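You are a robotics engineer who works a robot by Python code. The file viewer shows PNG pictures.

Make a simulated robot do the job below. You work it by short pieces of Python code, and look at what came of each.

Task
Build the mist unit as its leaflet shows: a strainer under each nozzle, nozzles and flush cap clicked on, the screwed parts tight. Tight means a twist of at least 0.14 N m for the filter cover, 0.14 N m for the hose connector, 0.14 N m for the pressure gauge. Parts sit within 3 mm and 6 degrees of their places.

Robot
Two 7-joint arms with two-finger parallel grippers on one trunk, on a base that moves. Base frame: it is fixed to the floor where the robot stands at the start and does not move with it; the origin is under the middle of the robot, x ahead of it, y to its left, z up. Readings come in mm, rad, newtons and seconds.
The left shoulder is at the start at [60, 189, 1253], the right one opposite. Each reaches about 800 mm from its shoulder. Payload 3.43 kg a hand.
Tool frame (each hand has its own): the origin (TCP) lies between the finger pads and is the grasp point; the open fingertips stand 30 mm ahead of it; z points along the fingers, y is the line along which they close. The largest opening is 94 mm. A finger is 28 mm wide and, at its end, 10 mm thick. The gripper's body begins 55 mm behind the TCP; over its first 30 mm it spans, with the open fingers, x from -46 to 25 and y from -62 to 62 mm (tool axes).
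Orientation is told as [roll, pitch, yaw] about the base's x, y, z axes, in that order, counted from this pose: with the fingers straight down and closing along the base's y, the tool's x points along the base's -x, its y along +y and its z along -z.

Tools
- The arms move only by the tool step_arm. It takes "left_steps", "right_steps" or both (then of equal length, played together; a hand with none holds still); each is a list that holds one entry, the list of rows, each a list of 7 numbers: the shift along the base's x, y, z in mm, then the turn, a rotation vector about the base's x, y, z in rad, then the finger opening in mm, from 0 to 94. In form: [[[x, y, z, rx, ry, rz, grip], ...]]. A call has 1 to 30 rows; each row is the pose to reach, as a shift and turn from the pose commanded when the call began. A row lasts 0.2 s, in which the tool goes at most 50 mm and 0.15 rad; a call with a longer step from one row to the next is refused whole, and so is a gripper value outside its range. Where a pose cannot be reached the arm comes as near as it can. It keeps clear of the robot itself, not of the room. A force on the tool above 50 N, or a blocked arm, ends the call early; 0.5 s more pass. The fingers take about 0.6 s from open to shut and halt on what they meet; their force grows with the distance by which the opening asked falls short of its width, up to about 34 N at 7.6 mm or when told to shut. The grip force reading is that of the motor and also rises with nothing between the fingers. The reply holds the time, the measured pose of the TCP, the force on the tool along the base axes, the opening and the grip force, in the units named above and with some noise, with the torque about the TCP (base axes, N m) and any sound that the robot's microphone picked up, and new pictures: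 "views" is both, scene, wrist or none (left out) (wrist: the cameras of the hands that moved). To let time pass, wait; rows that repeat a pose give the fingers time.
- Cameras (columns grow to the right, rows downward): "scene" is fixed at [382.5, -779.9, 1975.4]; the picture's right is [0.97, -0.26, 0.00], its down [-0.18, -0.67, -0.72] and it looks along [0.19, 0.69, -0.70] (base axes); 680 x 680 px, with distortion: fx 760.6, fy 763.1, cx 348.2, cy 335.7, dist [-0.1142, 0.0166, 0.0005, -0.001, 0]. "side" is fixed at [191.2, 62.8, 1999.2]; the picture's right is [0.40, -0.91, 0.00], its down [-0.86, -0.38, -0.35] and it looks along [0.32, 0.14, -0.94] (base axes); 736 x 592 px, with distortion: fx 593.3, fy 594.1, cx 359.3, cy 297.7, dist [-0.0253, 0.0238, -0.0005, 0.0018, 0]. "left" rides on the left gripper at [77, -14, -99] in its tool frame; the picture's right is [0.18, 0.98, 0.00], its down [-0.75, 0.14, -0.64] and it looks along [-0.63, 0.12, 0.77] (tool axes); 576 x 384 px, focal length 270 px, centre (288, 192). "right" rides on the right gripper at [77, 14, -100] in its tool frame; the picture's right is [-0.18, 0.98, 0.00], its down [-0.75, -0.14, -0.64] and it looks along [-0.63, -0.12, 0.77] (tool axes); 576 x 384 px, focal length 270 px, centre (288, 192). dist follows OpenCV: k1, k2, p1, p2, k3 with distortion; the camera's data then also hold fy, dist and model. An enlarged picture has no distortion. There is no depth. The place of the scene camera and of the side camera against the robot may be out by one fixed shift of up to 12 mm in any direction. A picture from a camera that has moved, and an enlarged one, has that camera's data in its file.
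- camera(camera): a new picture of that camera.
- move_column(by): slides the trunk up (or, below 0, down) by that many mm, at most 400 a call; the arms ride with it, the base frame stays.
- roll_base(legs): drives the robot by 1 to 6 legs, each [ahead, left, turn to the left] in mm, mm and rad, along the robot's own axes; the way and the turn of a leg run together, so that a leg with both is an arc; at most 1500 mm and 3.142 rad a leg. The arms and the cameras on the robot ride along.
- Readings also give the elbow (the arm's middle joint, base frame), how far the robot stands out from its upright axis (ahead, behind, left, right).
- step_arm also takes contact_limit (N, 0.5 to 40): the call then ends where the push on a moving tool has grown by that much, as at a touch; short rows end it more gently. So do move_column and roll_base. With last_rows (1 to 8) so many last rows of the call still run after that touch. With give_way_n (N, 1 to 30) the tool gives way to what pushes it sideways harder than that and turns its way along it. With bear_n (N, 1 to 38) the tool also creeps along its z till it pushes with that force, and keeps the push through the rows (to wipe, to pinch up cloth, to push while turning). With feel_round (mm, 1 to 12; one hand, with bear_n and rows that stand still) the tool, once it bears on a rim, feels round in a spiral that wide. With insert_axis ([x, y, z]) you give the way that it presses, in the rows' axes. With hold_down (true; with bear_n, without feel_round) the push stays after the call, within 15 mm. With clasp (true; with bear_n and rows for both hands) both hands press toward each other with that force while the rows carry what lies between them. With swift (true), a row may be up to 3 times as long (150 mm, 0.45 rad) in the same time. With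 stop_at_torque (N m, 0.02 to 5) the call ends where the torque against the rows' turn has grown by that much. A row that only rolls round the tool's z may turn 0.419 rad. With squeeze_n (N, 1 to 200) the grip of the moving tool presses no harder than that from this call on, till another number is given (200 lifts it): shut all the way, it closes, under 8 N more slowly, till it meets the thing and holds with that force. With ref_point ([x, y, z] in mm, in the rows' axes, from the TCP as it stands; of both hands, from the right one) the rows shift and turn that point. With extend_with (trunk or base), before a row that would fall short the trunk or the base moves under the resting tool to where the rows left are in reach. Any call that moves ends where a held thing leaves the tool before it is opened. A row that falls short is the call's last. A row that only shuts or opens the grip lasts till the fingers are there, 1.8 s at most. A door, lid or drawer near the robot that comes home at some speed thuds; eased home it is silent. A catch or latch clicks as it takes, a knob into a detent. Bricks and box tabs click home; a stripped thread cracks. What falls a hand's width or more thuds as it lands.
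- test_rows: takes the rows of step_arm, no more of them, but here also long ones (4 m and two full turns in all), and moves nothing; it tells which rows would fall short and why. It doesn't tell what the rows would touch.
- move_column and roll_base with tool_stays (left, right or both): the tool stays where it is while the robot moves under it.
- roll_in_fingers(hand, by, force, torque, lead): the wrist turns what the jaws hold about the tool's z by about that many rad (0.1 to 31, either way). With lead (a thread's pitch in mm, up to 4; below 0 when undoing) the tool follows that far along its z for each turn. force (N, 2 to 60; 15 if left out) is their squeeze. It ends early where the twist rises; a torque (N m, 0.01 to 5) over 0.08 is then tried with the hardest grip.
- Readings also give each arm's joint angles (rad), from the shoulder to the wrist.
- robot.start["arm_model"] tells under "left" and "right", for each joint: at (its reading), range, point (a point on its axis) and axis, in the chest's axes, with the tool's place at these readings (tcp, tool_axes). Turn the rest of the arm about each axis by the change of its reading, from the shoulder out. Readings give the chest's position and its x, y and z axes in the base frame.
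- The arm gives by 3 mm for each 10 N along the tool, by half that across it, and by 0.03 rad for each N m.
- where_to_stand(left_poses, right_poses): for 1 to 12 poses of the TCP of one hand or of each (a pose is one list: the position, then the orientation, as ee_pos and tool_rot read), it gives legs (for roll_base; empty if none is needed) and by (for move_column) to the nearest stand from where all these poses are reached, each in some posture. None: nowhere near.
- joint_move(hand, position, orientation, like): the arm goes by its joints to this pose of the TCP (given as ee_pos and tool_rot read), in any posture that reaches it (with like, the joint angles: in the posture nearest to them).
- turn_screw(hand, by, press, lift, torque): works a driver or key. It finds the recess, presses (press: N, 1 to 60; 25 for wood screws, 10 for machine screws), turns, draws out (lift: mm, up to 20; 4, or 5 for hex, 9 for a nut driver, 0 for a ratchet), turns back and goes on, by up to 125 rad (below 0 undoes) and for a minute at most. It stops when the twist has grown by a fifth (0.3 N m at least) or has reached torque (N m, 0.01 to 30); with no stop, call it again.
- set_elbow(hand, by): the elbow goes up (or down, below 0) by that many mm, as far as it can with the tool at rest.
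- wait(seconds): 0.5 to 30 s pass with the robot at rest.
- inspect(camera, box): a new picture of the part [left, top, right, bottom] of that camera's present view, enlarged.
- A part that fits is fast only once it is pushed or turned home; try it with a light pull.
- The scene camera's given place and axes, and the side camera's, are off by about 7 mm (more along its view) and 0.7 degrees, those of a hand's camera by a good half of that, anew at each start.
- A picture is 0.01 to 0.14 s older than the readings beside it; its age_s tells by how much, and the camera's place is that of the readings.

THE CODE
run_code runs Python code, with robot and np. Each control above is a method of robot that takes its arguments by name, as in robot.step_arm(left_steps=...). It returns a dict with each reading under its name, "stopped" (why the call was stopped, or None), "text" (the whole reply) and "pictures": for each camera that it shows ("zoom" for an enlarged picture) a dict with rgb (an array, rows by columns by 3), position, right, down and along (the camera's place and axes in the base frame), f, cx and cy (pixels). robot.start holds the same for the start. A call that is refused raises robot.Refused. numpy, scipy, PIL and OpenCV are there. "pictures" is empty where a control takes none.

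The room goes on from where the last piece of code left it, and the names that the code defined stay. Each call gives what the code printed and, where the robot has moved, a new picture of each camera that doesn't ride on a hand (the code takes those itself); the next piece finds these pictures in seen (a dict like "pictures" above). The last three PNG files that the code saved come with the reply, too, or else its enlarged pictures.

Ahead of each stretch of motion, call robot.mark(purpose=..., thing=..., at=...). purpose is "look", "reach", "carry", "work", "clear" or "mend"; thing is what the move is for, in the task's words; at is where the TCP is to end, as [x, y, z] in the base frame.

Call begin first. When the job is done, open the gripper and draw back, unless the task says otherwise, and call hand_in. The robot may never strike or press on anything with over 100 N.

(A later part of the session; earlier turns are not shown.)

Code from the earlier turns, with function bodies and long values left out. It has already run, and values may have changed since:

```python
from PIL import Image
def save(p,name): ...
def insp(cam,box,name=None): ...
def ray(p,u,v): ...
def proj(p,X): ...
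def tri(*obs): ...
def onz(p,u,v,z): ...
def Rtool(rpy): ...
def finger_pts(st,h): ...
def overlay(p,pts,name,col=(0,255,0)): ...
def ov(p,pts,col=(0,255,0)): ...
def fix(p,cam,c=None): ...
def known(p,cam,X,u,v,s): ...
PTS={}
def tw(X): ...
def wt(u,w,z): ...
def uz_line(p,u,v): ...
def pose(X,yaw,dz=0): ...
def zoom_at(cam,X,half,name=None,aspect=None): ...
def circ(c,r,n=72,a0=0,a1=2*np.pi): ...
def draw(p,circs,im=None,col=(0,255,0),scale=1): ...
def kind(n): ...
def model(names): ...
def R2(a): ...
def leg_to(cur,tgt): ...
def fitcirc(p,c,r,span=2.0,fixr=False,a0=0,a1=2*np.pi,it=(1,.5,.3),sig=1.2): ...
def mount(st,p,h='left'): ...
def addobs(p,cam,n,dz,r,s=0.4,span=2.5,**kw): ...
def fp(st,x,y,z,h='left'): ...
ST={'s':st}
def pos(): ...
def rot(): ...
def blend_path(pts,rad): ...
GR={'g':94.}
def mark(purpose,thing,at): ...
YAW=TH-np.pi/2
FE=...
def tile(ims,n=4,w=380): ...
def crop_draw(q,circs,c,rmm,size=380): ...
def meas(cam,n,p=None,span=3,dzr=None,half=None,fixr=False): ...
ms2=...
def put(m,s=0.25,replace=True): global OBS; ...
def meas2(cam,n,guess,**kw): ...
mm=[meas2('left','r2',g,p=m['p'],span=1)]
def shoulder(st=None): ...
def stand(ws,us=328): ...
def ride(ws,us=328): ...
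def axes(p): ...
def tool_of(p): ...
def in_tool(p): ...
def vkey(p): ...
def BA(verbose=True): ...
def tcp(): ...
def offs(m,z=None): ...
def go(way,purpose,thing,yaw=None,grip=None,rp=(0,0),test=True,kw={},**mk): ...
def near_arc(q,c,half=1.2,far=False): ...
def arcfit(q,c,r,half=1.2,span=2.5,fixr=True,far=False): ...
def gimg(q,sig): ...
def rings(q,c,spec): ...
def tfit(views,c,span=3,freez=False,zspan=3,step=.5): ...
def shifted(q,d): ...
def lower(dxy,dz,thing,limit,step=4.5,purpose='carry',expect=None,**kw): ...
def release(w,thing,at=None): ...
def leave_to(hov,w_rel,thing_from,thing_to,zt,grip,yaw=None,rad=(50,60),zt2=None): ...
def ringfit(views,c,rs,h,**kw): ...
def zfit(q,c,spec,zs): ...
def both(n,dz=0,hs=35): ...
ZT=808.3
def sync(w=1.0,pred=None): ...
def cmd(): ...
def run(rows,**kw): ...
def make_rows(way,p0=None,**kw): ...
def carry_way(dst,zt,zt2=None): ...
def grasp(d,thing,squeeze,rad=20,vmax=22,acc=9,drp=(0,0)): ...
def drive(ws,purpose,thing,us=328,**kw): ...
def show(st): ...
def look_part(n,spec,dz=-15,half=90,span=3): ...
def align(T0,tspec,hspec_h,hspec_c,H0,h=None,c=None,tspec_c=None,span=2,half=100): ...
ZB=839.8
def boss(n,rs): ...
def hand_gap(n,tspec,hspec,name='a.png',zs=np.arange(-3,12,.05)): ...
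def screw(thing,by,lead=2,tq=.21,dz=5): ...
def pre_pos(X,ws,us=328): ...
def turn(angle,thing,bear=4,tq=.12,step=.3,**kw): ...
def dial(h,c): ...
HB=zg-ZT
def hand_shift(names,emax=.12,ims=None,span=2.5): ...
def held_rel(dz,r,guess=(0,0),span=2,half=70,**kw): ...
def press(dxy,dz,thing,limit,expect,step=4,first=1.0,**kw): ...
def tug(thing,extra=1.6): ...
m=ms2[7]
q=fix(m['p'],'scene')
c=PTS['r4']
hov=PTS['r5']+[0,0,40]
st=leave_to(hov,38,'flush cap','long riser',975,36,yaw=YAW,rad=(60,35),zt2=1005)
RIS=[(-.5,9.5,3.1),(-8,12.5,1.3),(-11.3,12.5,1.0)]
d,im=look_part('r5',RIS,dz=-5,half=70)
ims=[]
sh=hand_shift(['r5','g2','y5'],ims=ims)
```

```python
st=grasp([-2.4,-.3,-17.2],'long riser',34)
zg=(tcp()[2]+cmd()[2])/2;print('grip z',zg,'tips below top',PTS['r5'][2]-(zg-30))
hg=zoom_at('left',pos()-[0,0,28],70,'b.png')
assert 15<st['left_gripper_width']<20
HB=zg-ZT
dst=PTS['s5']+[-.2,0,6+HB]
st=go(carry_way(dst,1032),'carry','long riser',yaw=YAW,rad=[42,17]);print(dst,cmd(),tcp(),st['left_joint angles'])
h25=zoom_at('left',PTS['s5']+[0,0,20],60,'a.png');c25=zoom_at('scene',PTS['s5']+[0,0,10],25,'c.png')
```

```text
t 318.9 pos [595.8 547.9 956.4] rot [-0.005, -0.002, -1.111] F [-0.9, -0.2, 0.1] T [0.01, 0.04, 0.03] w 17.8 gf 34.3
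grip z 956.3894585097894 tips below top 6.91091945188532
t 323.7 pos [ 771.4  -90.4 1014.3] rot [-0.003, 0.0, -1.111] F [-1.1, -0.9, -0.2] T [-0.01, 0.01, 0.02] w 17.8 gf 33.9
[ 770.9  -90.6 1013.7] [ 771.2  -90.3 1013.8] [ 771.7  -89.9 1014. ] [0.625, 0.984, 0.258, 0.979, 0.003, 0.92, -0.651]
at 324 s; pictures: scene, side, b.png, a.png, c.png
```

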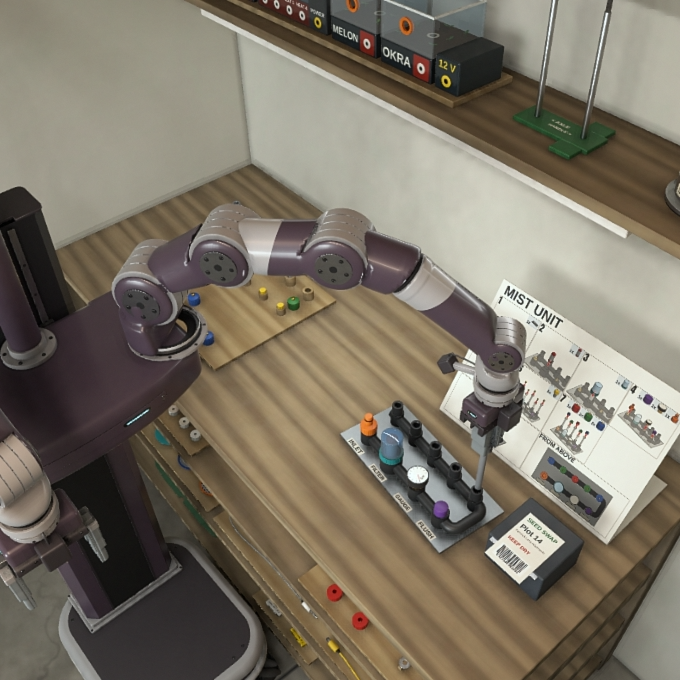

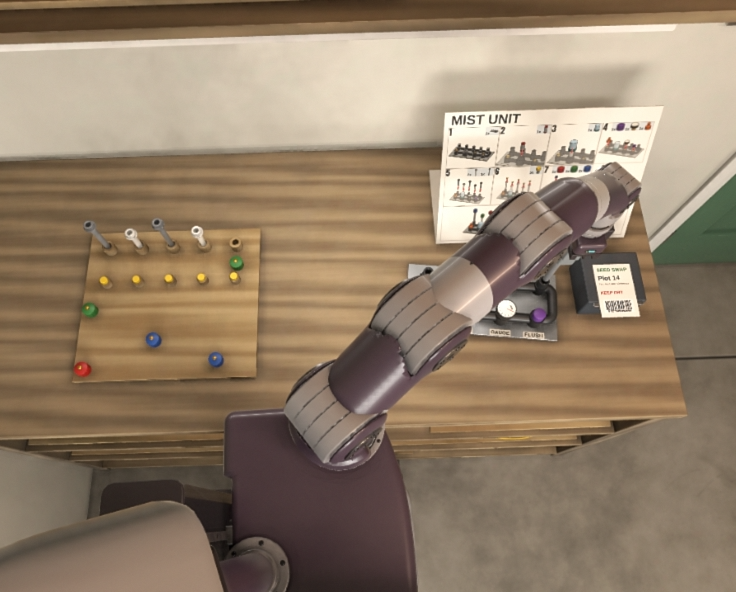

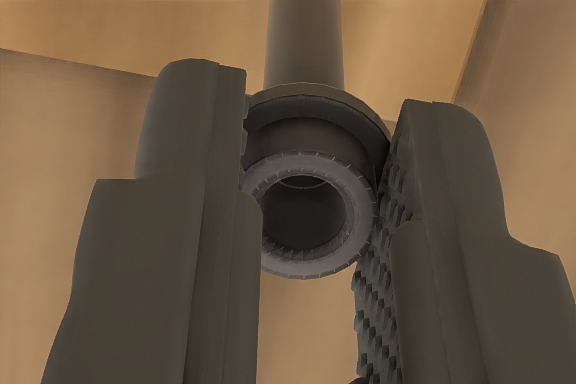

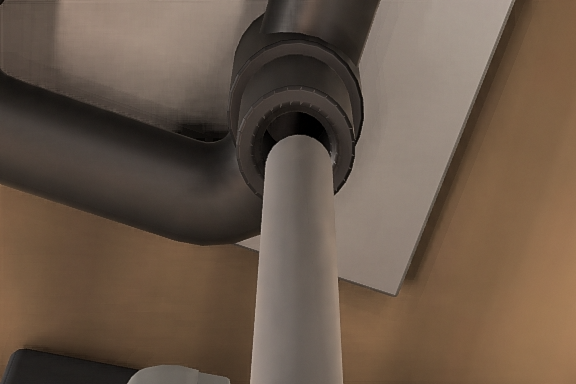

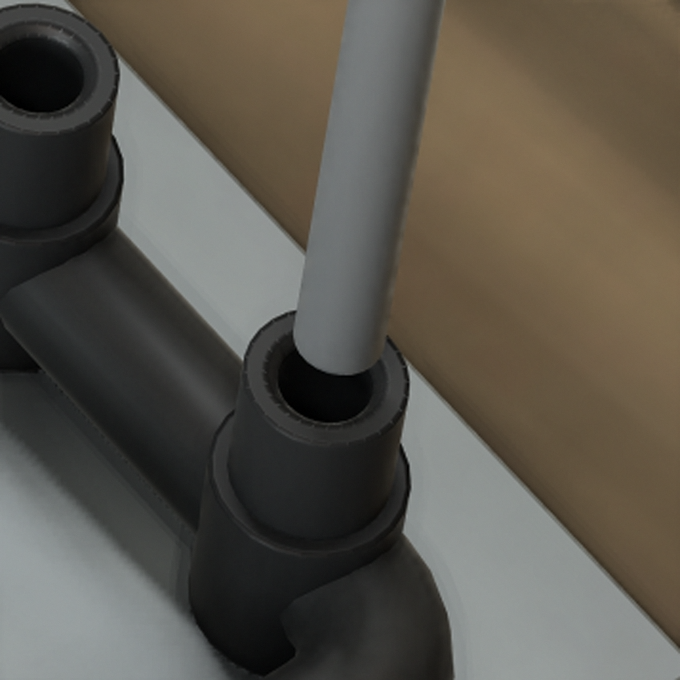

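```python
SOCK=[(0,10.9,2.1),(0,7.9,1.6)]
def tip_offset(sn,HBt,span=3.5):
    h=zoom_at('left',PTS[sn]+[0,0,8],48);c=zoom_at('scene',PTS[sn]+[0,0,6],25);qh=fix(h,'left');qc=fix(c,'scene');T0=PTS[sn]
    cn,i1=tfit([(qh,SOCK)],T0,span=2.5);cs,i2=tfit([(qc,SOCK)],T0,span=1)
    qh=shifted(qh,cn-T0);qc=shifted(qc,cs-T0);H0=tcp()-[0,0,HBt]
    a,_,_=fitcirc(qh,H0,6,span=span,fixr=True,**near_arc(qh,H0,1.6));b,_,_=fitcirc(qc,H0,6,span=span,fixr=True,**near_arc(qc,H0,1.6))
    X0,e=tri((qh,*proj(qh,a)),(qc,*proj(qc,b)))
    X,i3=tfit([(qh,[(0,6,1.5)]),(qc,[(0,6,1.5)])],X0,freez=True,span=.5,zspan=.75)
    P=tool_of(h)[0]-(cn-T0)
    print('socket shift hand',(cn-T0)[:2],'scene',(cs-T0)[:2],'| tip',X,'miss',e,'rel. TCP',X-P,'| to go',T0-X)
    Image.fromarray(tile(i1+i2+i3,n=4)).save('a.png');return T0-X,X-P
d,rel=tip_offset('s5',HB-2)
```

```text
socket shift hand [0.8 1.6] scene [0.1 0.6] | tip [772.1 -91.1 867.9] miss [0.3 0.3] rel. TCP [   0.8   -0.2 -145.8] | to go [-1.   0.5 -8.3]
at 324 s; pictures: a.png
```

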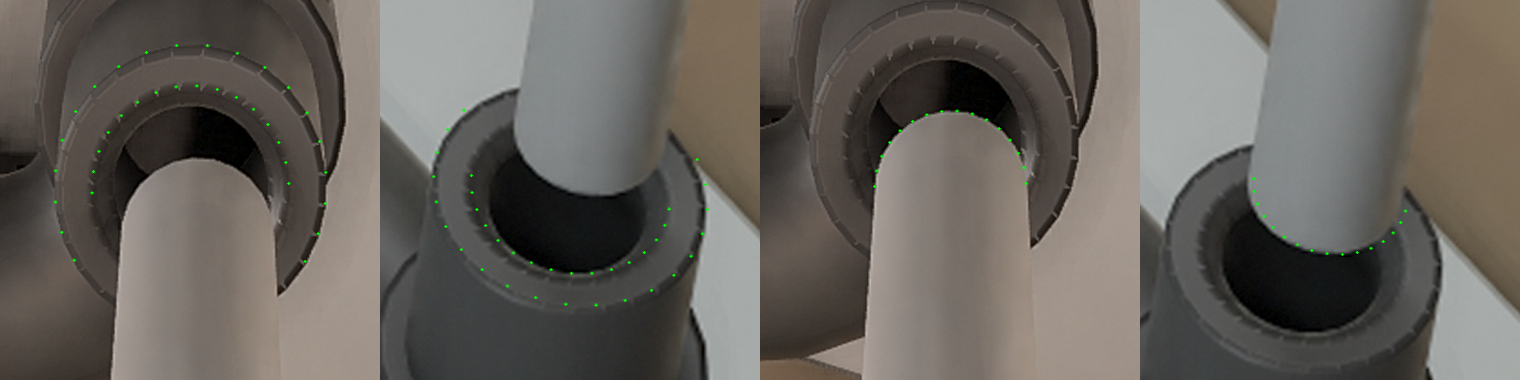

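```python
st=press([-1.0,.6],-42,'long riser',15,-28,step=5,first=3)
print('tip depth',PTS['s5'][2]-(tcp()[2]-HB),'top z',tcp()[2]-23.2)
h26=zoom_at('left',pos()-[0,0,60],110,'a.png');c26=zoom_at('scene',PTS['s5']+[0,0,50],55,'b.png')
```

```text
t 326.2 pos [770.2 -92.  985.1] rot [-0.001, -0.003, -1.11] F [1.4, 0.1, 2.9] T [-0.07, -0.14, 0.0] w 17.8 gf 33.9
   | stopped in row 9 (left hand): the force on the tool changed by as much as was asked; the commanded pose now lies on the row's line, as far along as the tool got
   moved [ -1.7  -1.9 -28.9]
tip depth 22.63613472864256 top z 961.8375033356838
at 326 s; pictures: scene, side, a.png, b.png
```

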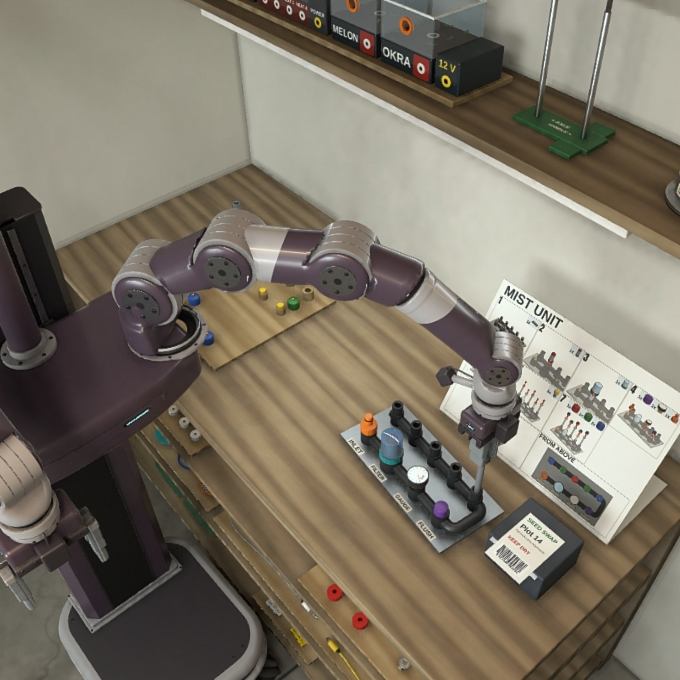

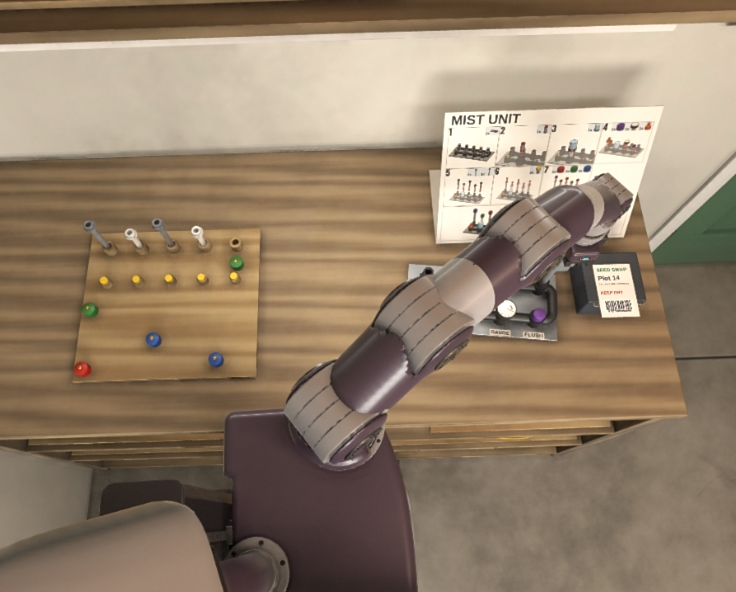

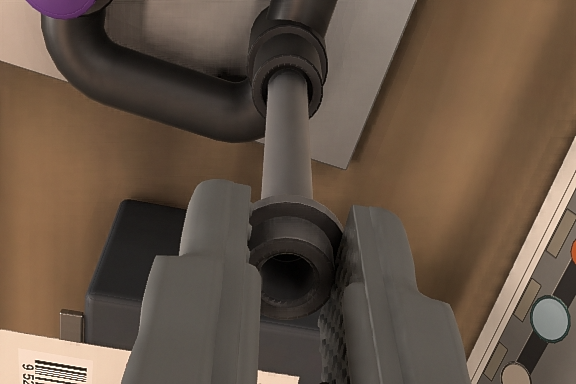

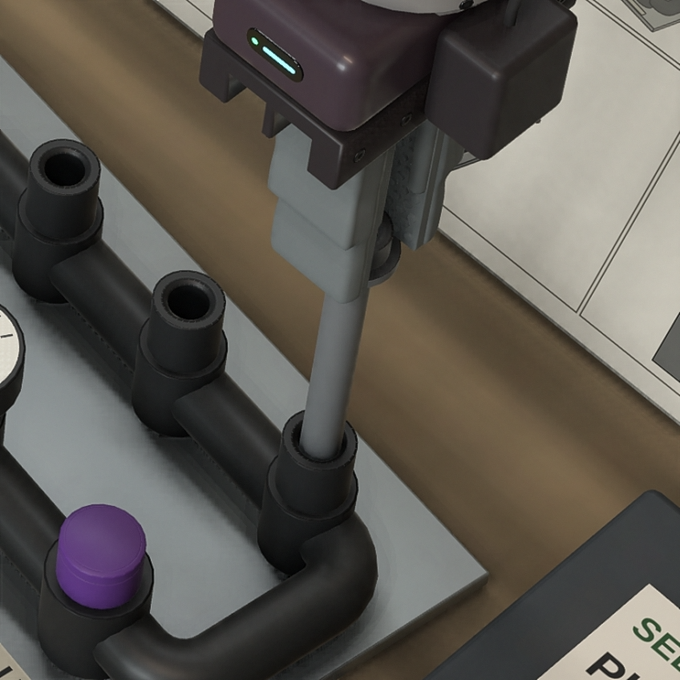

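```python
def tug(thing,pull=3.0):
    F=ST['s']['left_contact_force'][2];up=max(F,0)*0.48+pull*.4+.4
    t0=tcp();mark('work',thing,t0+[0,0,.5])
    rows=[[0,0,float(up*.6),0,0,0,GR['g']]]*(up>5)+[[0,0,float(up),0,0,0,GR['g']]]*3
    st=run(rows);print('   up cmd %.1f, moved'%up,tcp()-t0);return st
st=tug('long riser',3)
c27=zoom_at('scene',PTS['s5']+[0,0,50],55)
Image.fromarray(np.hstack([c26['rgb'],c27['rgb']]).astype('uint8')).save('a.png')
```

```text
t 326.9 pos [768.7 -90.1 987.6] rot [0.001, -0.005, -1.11] F [1.8, -0.1, 0.7] T [-0.04, -0.15, 0.02] w 17.8 gf 34.0
   | left_mean force: [1.19, -0.53, -0.9]
   up cmd 3.0, moved [-0.9  2.3  2.5]
at 327 s; pictures: scene, side, a.png
```

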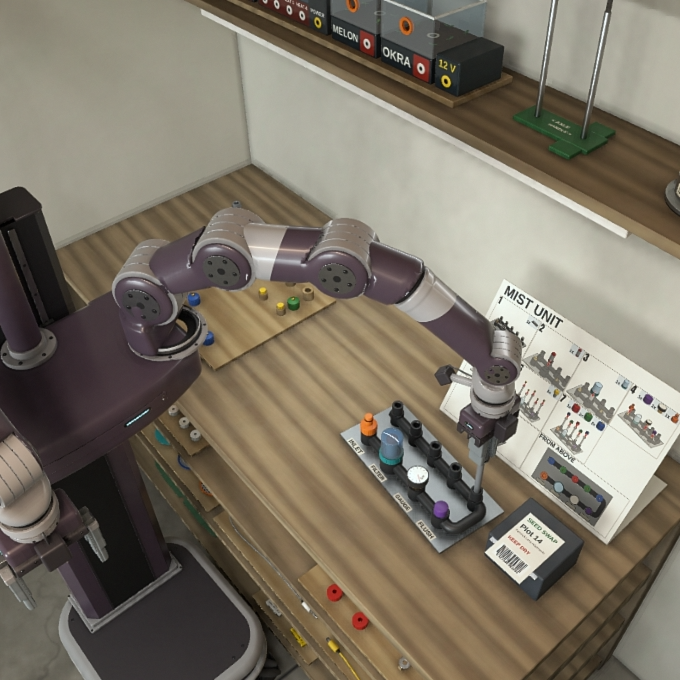

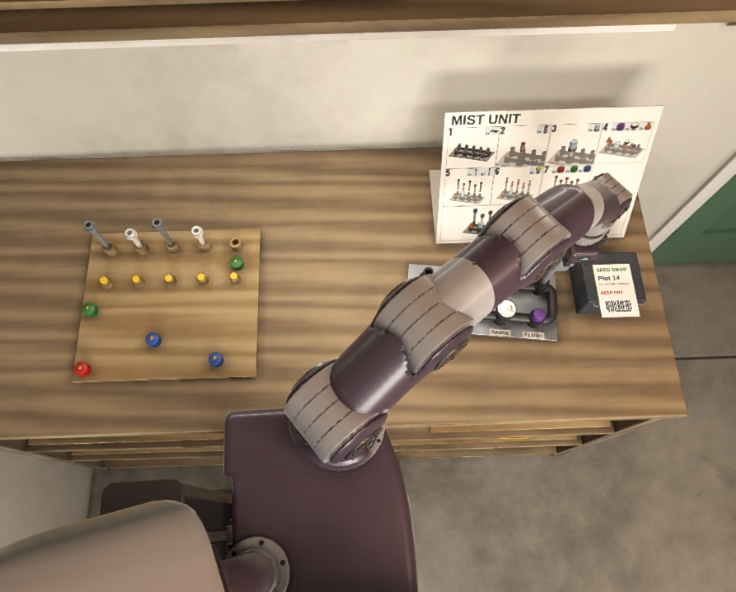

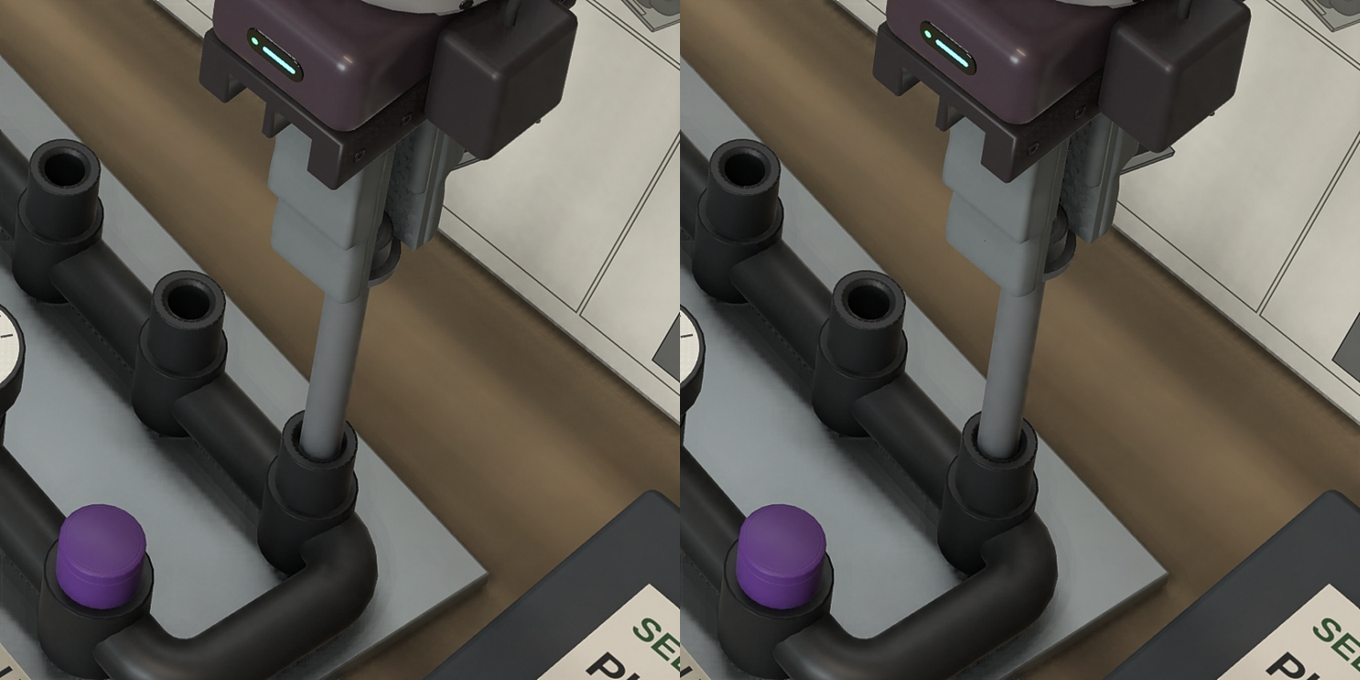

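```python
def enh(q,circs,c,rmm,size=600,gam=.45,top=110):
    q2=dict(q);a=np.asarray(q['rgb'],float);q2['rgb']=(255*np.clip(a/top,0,1)**gam).astype('uint8');return crop_draw(q2,circs,c,rmm,size)
ims=[]
q=fix(h25,'left');cn,_=tfit([(q,SOCK)],PTS['s5']);q=shifted(q,cn-PTS['s5']);c=PTS['s5']
ims.append(enh(q,[],c,12));ims.append(enh(q,[(c-[0,0,z],6.2) for z in(22,30)],c,12))
q=fix(mm[2]['p'],'side');c=PTS['s1']
ims.append(enh(q,[],c,12));ims.append(enh(q,[(c-[0,0,z],6.2) for z in(22,)],c,12))
Image.fromarray(tile(ims,n=2,w=600)).save('a.png')
hh=zoom_at('left',PTS['s4'],48);q=fix(hh,'left');Image.fromarray(enh(q,[],PTS['s4'],14)).save('b.png')
print(np.degrees(np.arccos(-(PTS['s4']-q['position'])[2]/np.linalg.norm(PTS['s4']-q['position']))))
```

```text
7.53199820615667
at 327 s; pictures: a.png, b.png
```

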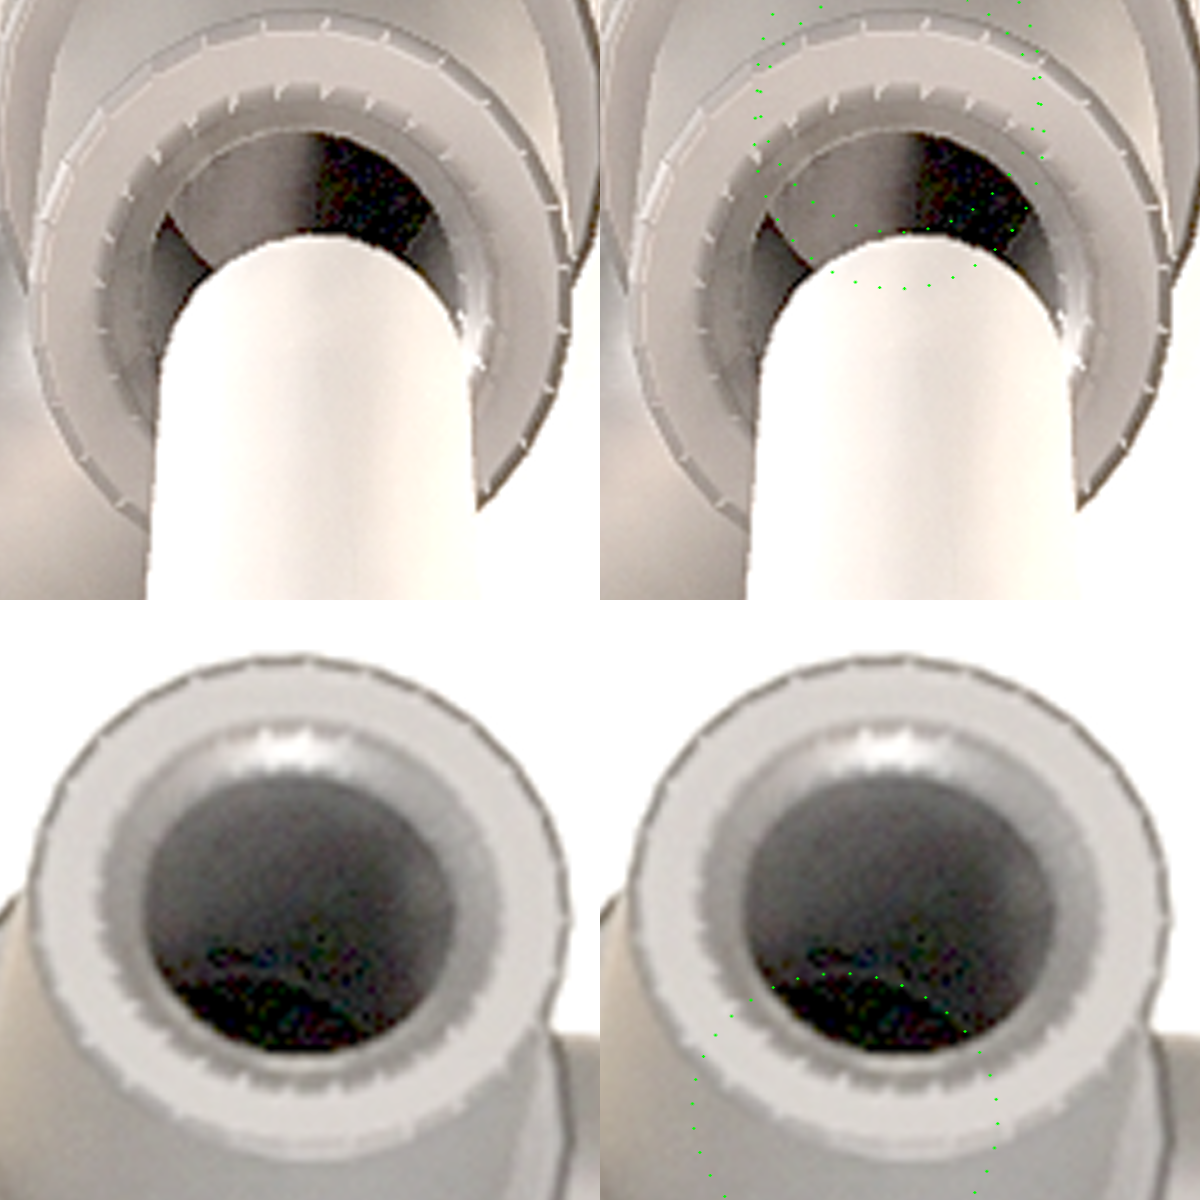

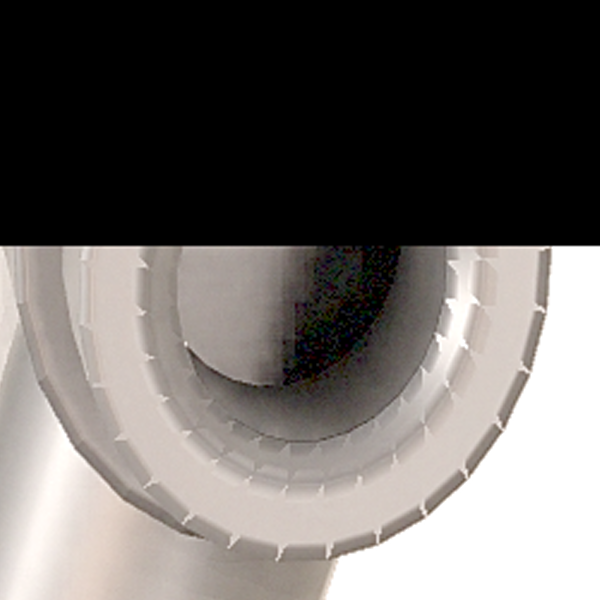

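```python
def flange_z(sn,z0,c=None):
    c=c or zoom_at('scene',np.r_[PTS[sn][:2],z0-15],25);return c
st=press([.7,-.2],-22,'long riser',32,-2.5,step=4,first=2)
print('tip depth',PTS['s5'][2]-(tcp()[2]-HB),'top z',tcp()[2]-23.2)
c28=zoom_at('scene',PTS['s5']+[0,0,50],55)
Image.fromarray(np.hstack([c26['rgb'][100:500,200:500],c27['rgb'][100:500,200:500],c28['rgb'][100:500,200:500]]).astype('uint8')).resize((1500,667),Image.BICUBIC).save('a.png')
```

```text
t 328.9 pos [773.  -94.  985.5] rot [-0.008, -0.002, -1.109] F [-1.5, -0.4, 4.8] T [-0.04, 0.13, 0.02] w 17.8 gf 33.6
   | stopped in row 6 (left hand): the force on the tool changed by as much as was asked; the commanded pose now lies on the row's line, as far along as the tool got
   moved [ 3.9 -3.5 -3. ]
tip depth 23.081576146045222 top z 961.3920619182811
at 329 s; pictures: scene, side, a.png
```

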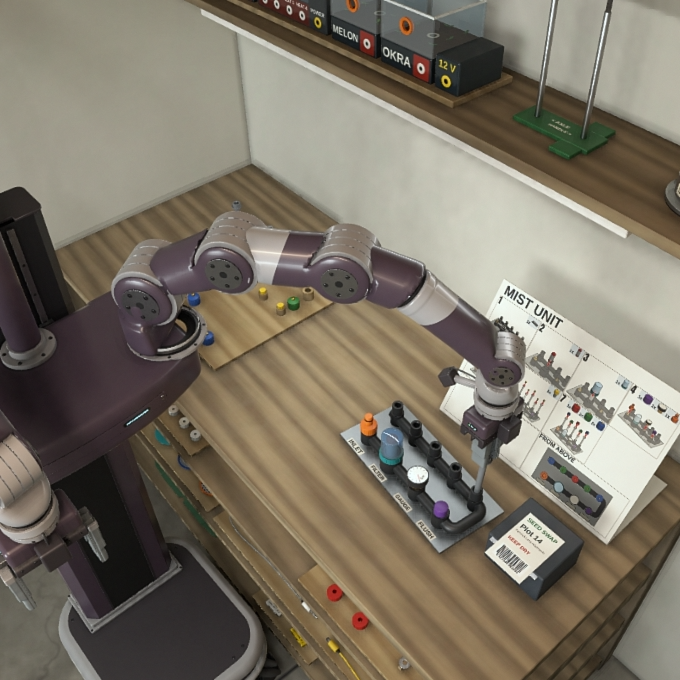

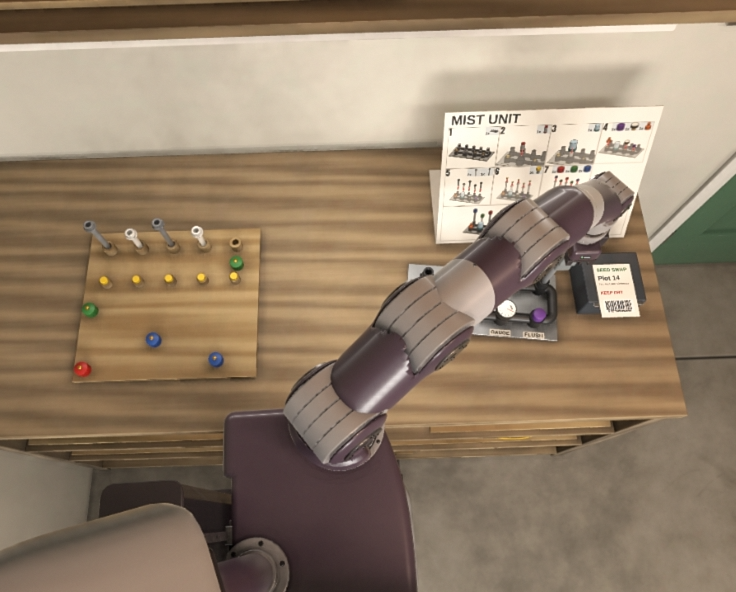

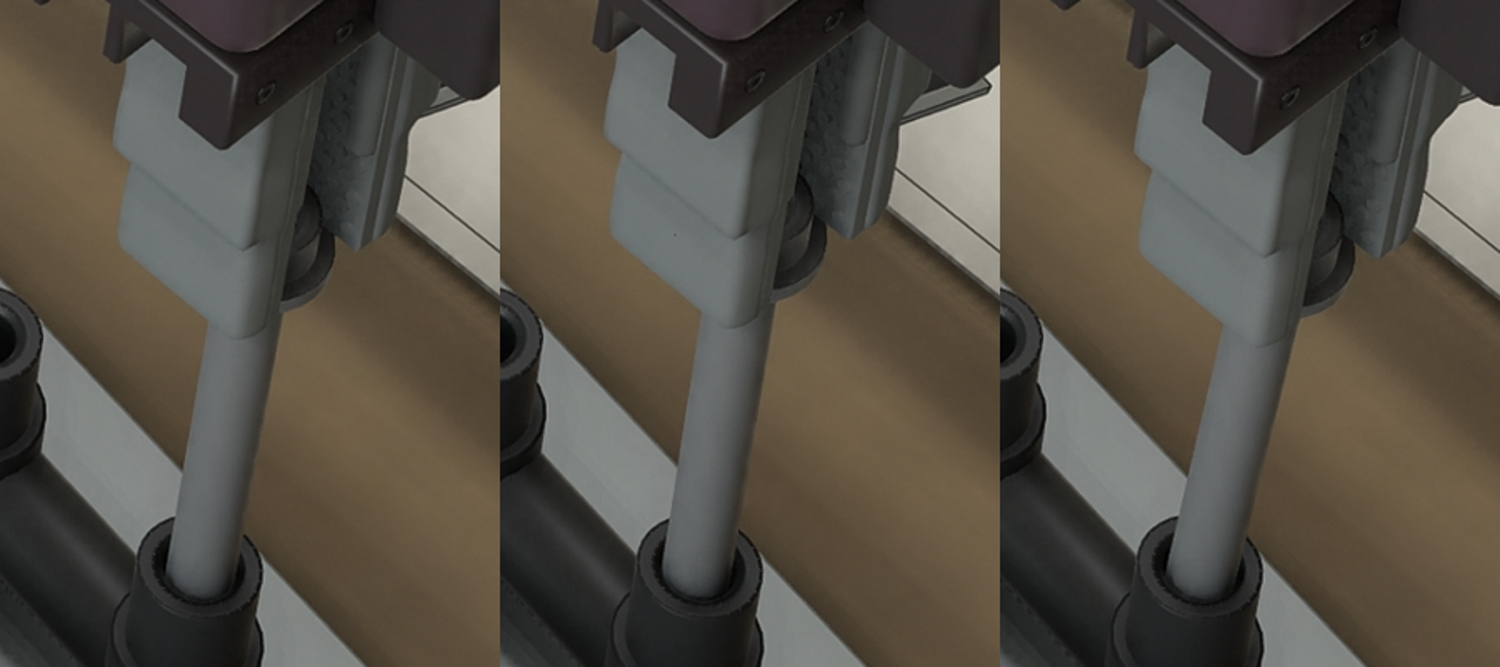

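```python
mark('work','long riser',np.r_[PTS['s5'][:2],986.5])
t0=tcp();st=run([[-.8,1.0,3.6,0,0,0,0]]*3);print(tcp()-t0,tcp()-PTS['s5'])
c29=zoom_at('scene',PTS['s5']+[0,0,50],55)
Image.fromarray(np.hstack([c26['rgb'][100:500,200:500],c28['rgb'][100:500,200:500],c29['rgb'][100:500,200:500]]).astype('uint8')).resize((1500,667),Image.BICUBIC).save('a.png')
```

```text
t 329.5 pos [773.4 -91.3 985.9] rot [-0.011, -0.009, -1.111] F [-1.4, -0.8, -1.1] T [-0.18, 0.16, 0.01] w 17.8 gf 34.2
   | left_mean force: [-0.99, -1.15, -0.18]
[0.3 1.8 0.6] [  2.3  -0.5 125.6]
at 330 s; pictures: scene, side, a.png
```

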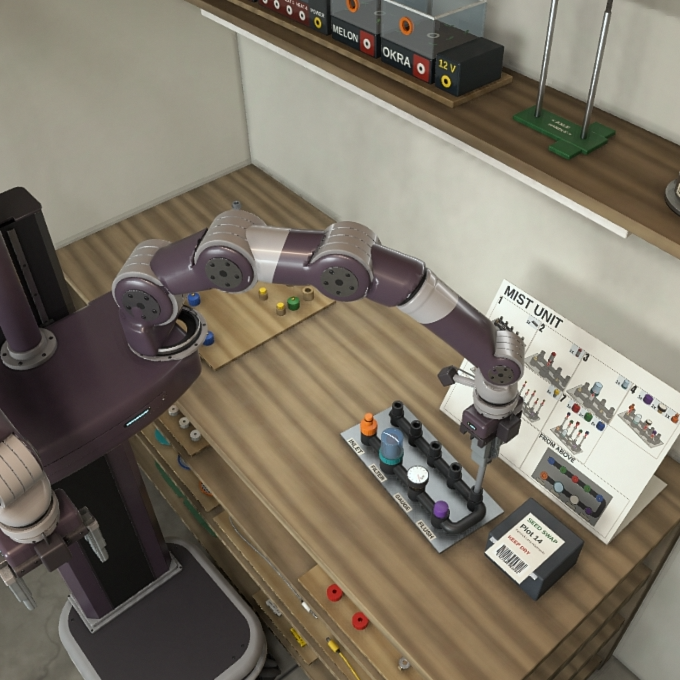

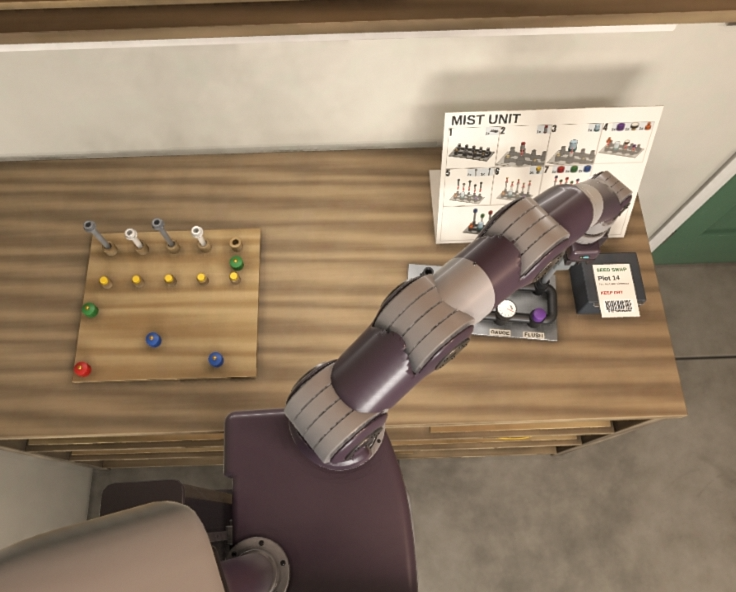

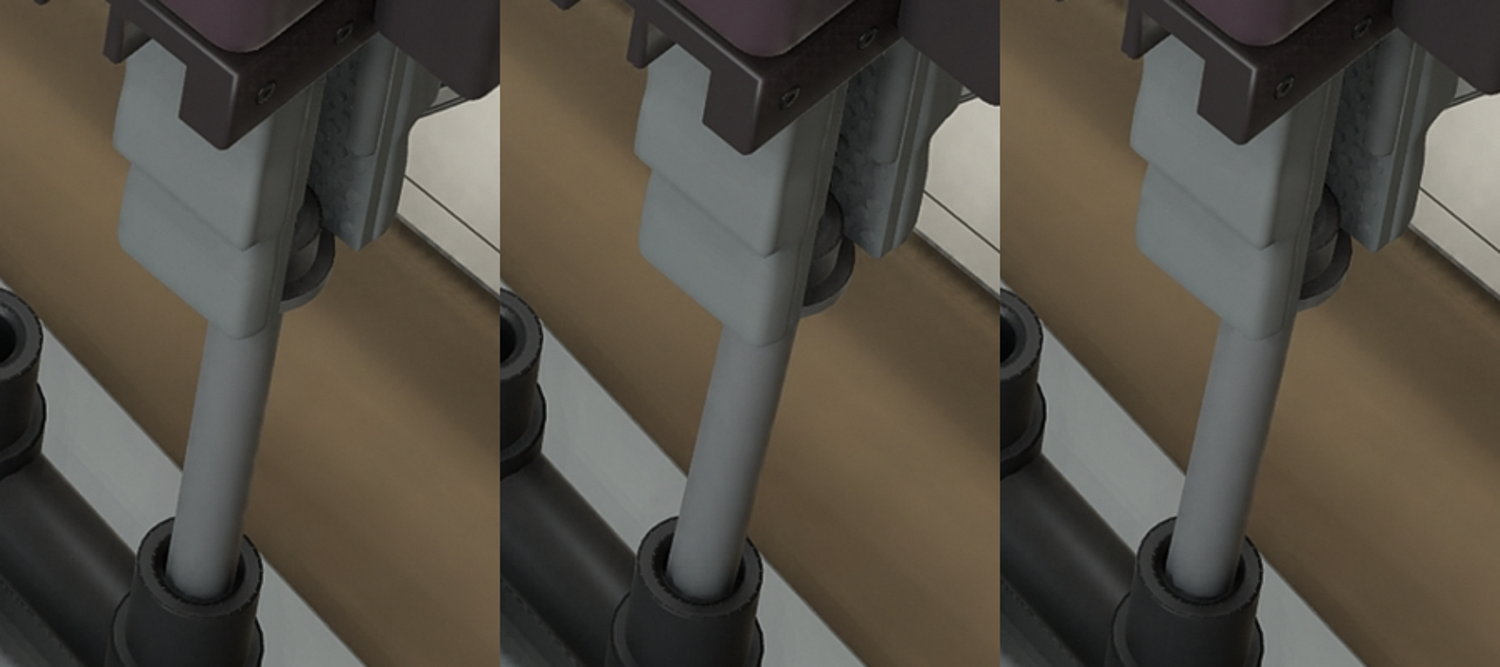

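```python
GR['rp']=np.array([-0.001,0.0]);GR['cmd']=np.r_[PTS['s5'][:2]+[.5,0],986.]
hov=PTS['r4']+[0,0,40]
st=leave_to(hov,36,'long riser','short riser',1020,36,yaw=YAW,rad=(22,50),zt2=990);print(hov,cmd(),tcp(),st['left_joint angles'])
d,im=look_part('r4',RIS,dz=-5,half=70)
ims=[];sh=hand_shift(['r4','y4','y5','g2'],ims=ims);print(sh,'offset',PTS['r4']-(tool_of(robot.camera(camera='left')['pictures']['left'])[0]-sh))
def top_of(sn,z,spec=RIS,span=5):
    c0=np.r_[PTS[sn][:2],z];qa=fix(zoom_at('scene',c0,25),'scene');qb=fix(zoom_at('side',c0,25),'side')
    X,im=tfit([(qa,spec),(qb,spec)],c0,span=span,freez=True,zspan=1.5,step=.75);print(sn,'top',X,'lean',(X-c0)[:2]);return X,im
X,i2=top_of('s5',962.5)
Image.fromarray(tile(im+ims[:1]+i2,n=4)).save('a.png')
```

```text
t 335.2 pos [568.5 610.5 932.4] rot [0.003, -0.011, -1.11] F [-0.5, 0.2, 0.3] T [0.01, 0.0, -0.02] w 35.6 gf 0.1
[566.9 611.9 933.5] [567.5 611.5 933.2] [568.5 610.8 932.7] [2.129, 1.211, 0.253, 0.819, 0.016, 0.86, -2.164]
r4 hand camera offset [ -1.4   1.  -39.5] by map [ -1.6   1.  -39.2]
    r4 [0.5 0. ] r 9.44 e 0.09
    y4 [0.3 0.1] r 7.35 e 0.14
    y5 [0.4 0.2] r 7.43 e 0.05
    g2 [0.8 0.4] r 13.92 e 0.15
[0.4 0.1 0. ] offset [ -1.2   0.8 -39.5]
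s5 top [770.7 -90.2 962.5] lean [-0.4  0.4]
at 335 s; pictures: scene, side, a.png
```

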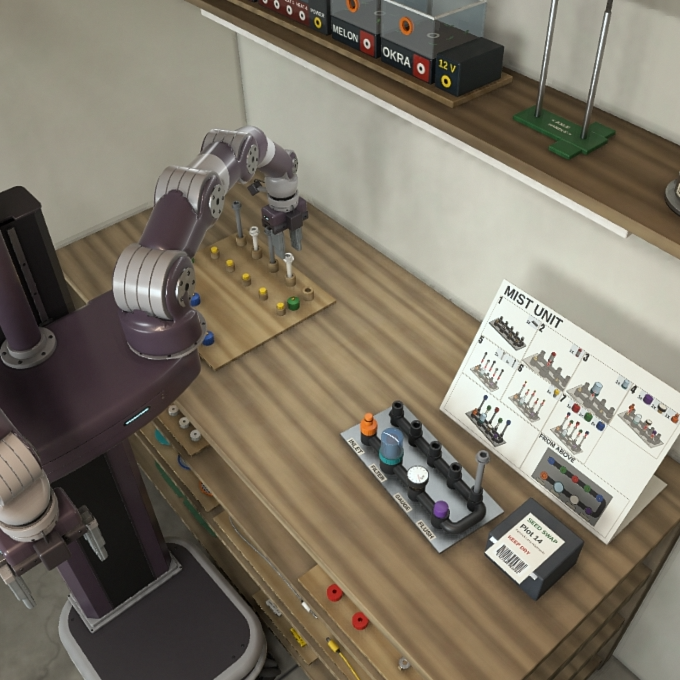

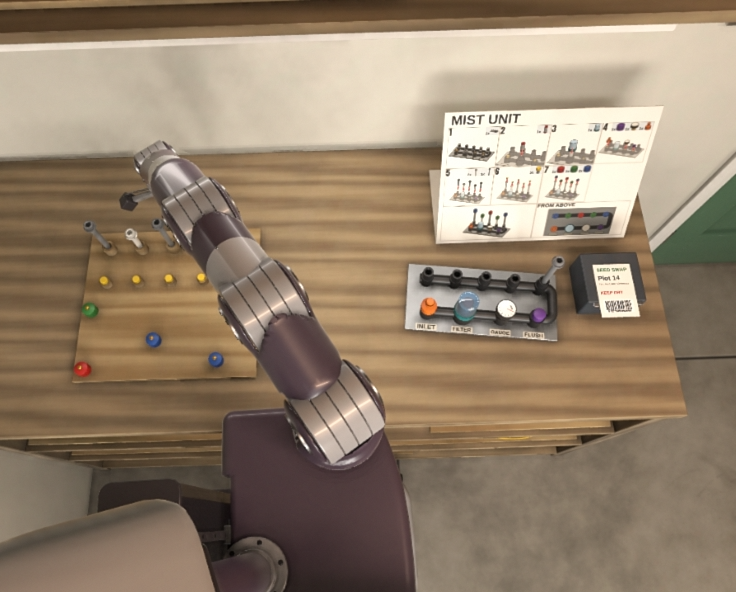

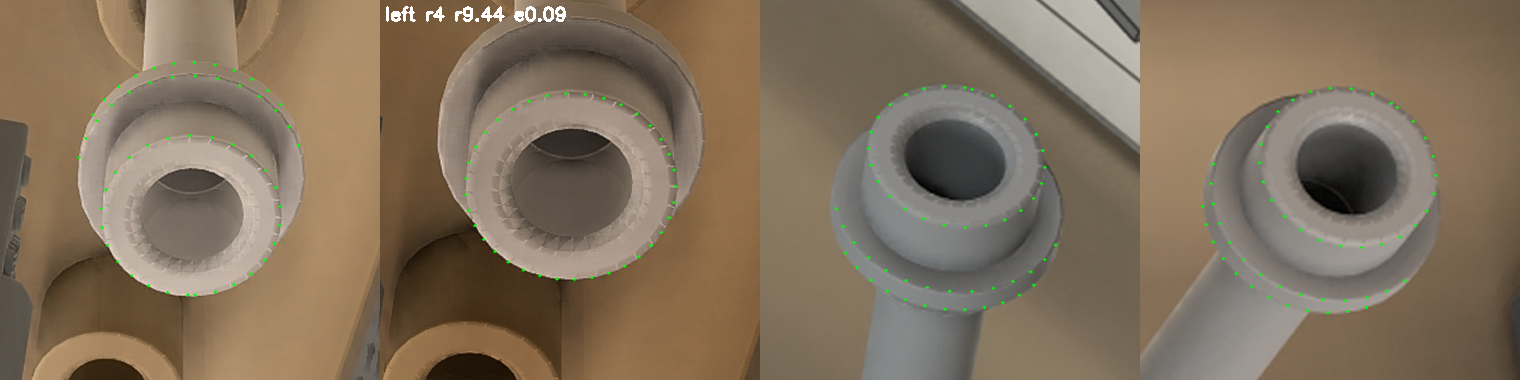

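```python
TOP={'s5':X}
def level_fix(k=.7,dead=.004):
    e=rot()[:2]-[-.002,0.001];return np.where(np.abs(e)>dead,-k*e,0)
def grasp2(d,thing,squeeze):
    drp=level_fix();st=grasp(d,thing,squeeze,drp=drp);GR['rp']=np.zeros(2);return st
st=grasp2([-1.2,.9,-39.5+23.3],'short riser',34)
zg=(tcp()[2]+cmd()[2])/2;print('tips below top',PTS['r4'][2]-(zg-30))
assert 15<st['left_gripper_width']<20
HB=zg-ZT
dst=PTS['s4']+[-.2,0,6+HB]
st=go(carry_way(dst,995),'carry','short riser',yaw=YAW,rad=[45,19]);print(dst,cmd(),tcp(),st['left_joint angles'])
d,rel=tip_offset('s4',HB-2)
zoom_at('scene',PTS['s4']+[0,0,60],60,'b.png');
```

```text
t 336.4 pos [566.  612.2 915.9] rot [-0.001, -0.001, -1.111] F [0.1, 0.0, 0.4] T [0.0, 0.02, 0.01] w 17.8 gf 34.2
tips below top 6.888291238385477
t 341.3 pos [751.1 -33.5 973.5] rot [-0.001, 0.001, -1.111] F [0.0, 0.8, -0.5] T [0.03, 0.01, 0.03] w 17.8 gf 34.0
[751.1 -34.  974. ] [751.1 -33.8 973.7] [751.1 -33.4 973.2] [0.71, 0.887, 0.412, 1.127, 0.002, 0.716, -0.737]
socket shift hand [-1.   0.5] scene [0.1 0.6] | tip [752.1 -34.8 866.3] miss [0.2 0.2] rel. TCP [   0.1   -0.9 -106.5] | to go [-0.8  0.8 -6.7]
at 341 s; pictures: scene, side, a.png, b.png
```

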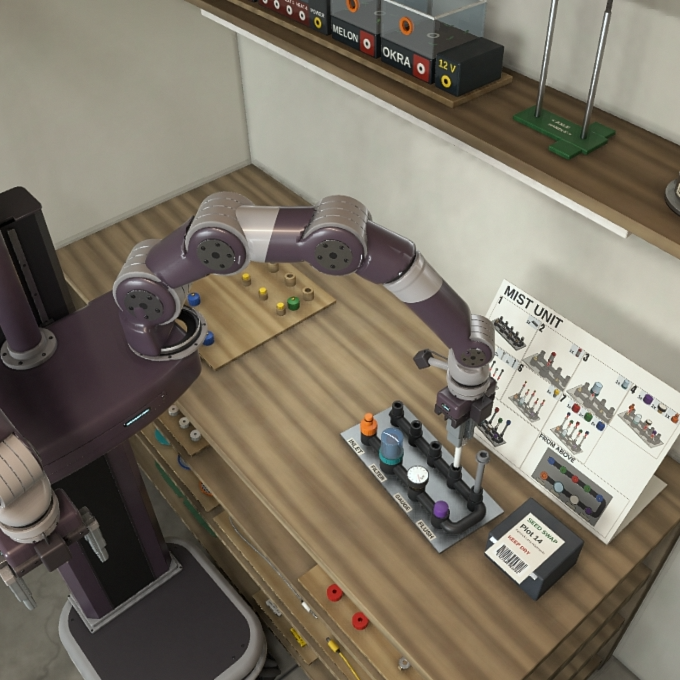

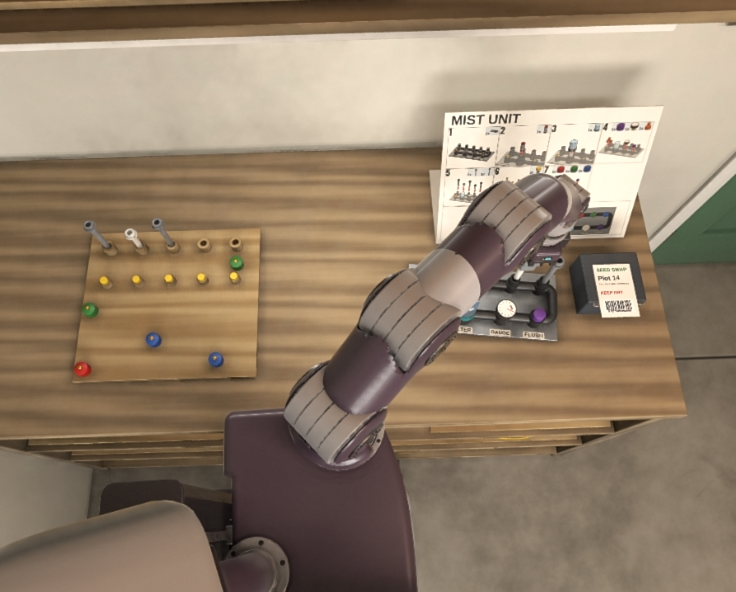

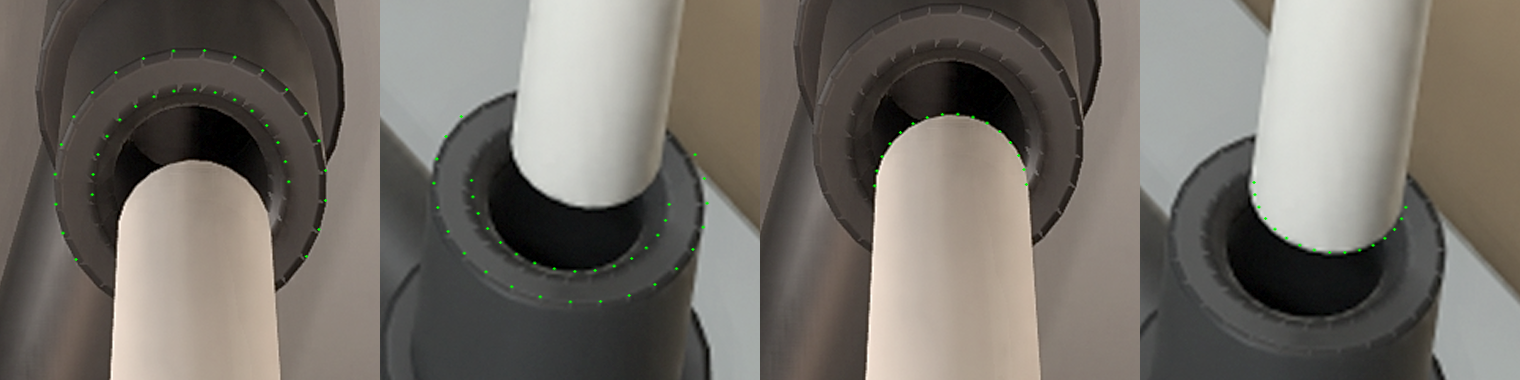

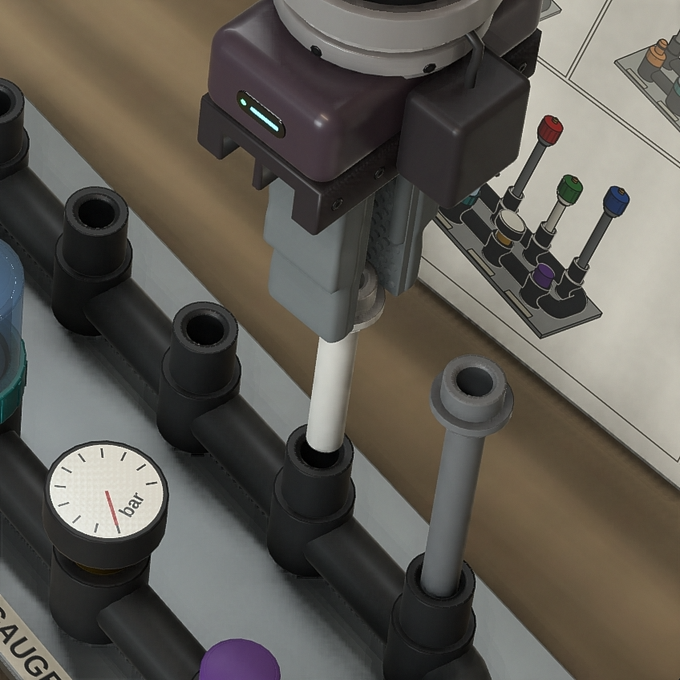

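```python
st=press([-.7,.7],-34,'short riser',3.5,-28,step=5,first=3)
print('tip depth',PTS['s4'][2]-(tcp()[2]-HB),'top z',tcp()[2]-23.2)
```

```text
t 343.6 pos [751.3 -33.9 945.3] rot [-0.003, 0.003, -1.112] F [-1.8, 0.3, 1.0] T [-0.04, 0.02, 0.01] w 17.8 gf 34.3
   | stopped in row 8 (left hand): the force on the tool changed by as much as was asked; the commanded pose now lies on the row's line, as far along as the tool got
   moved [ -0.    0.2 -28. ]
tip depth 22.78280897573279 top z 921.9706462692814
at 344 s; pictures: scene, side
```

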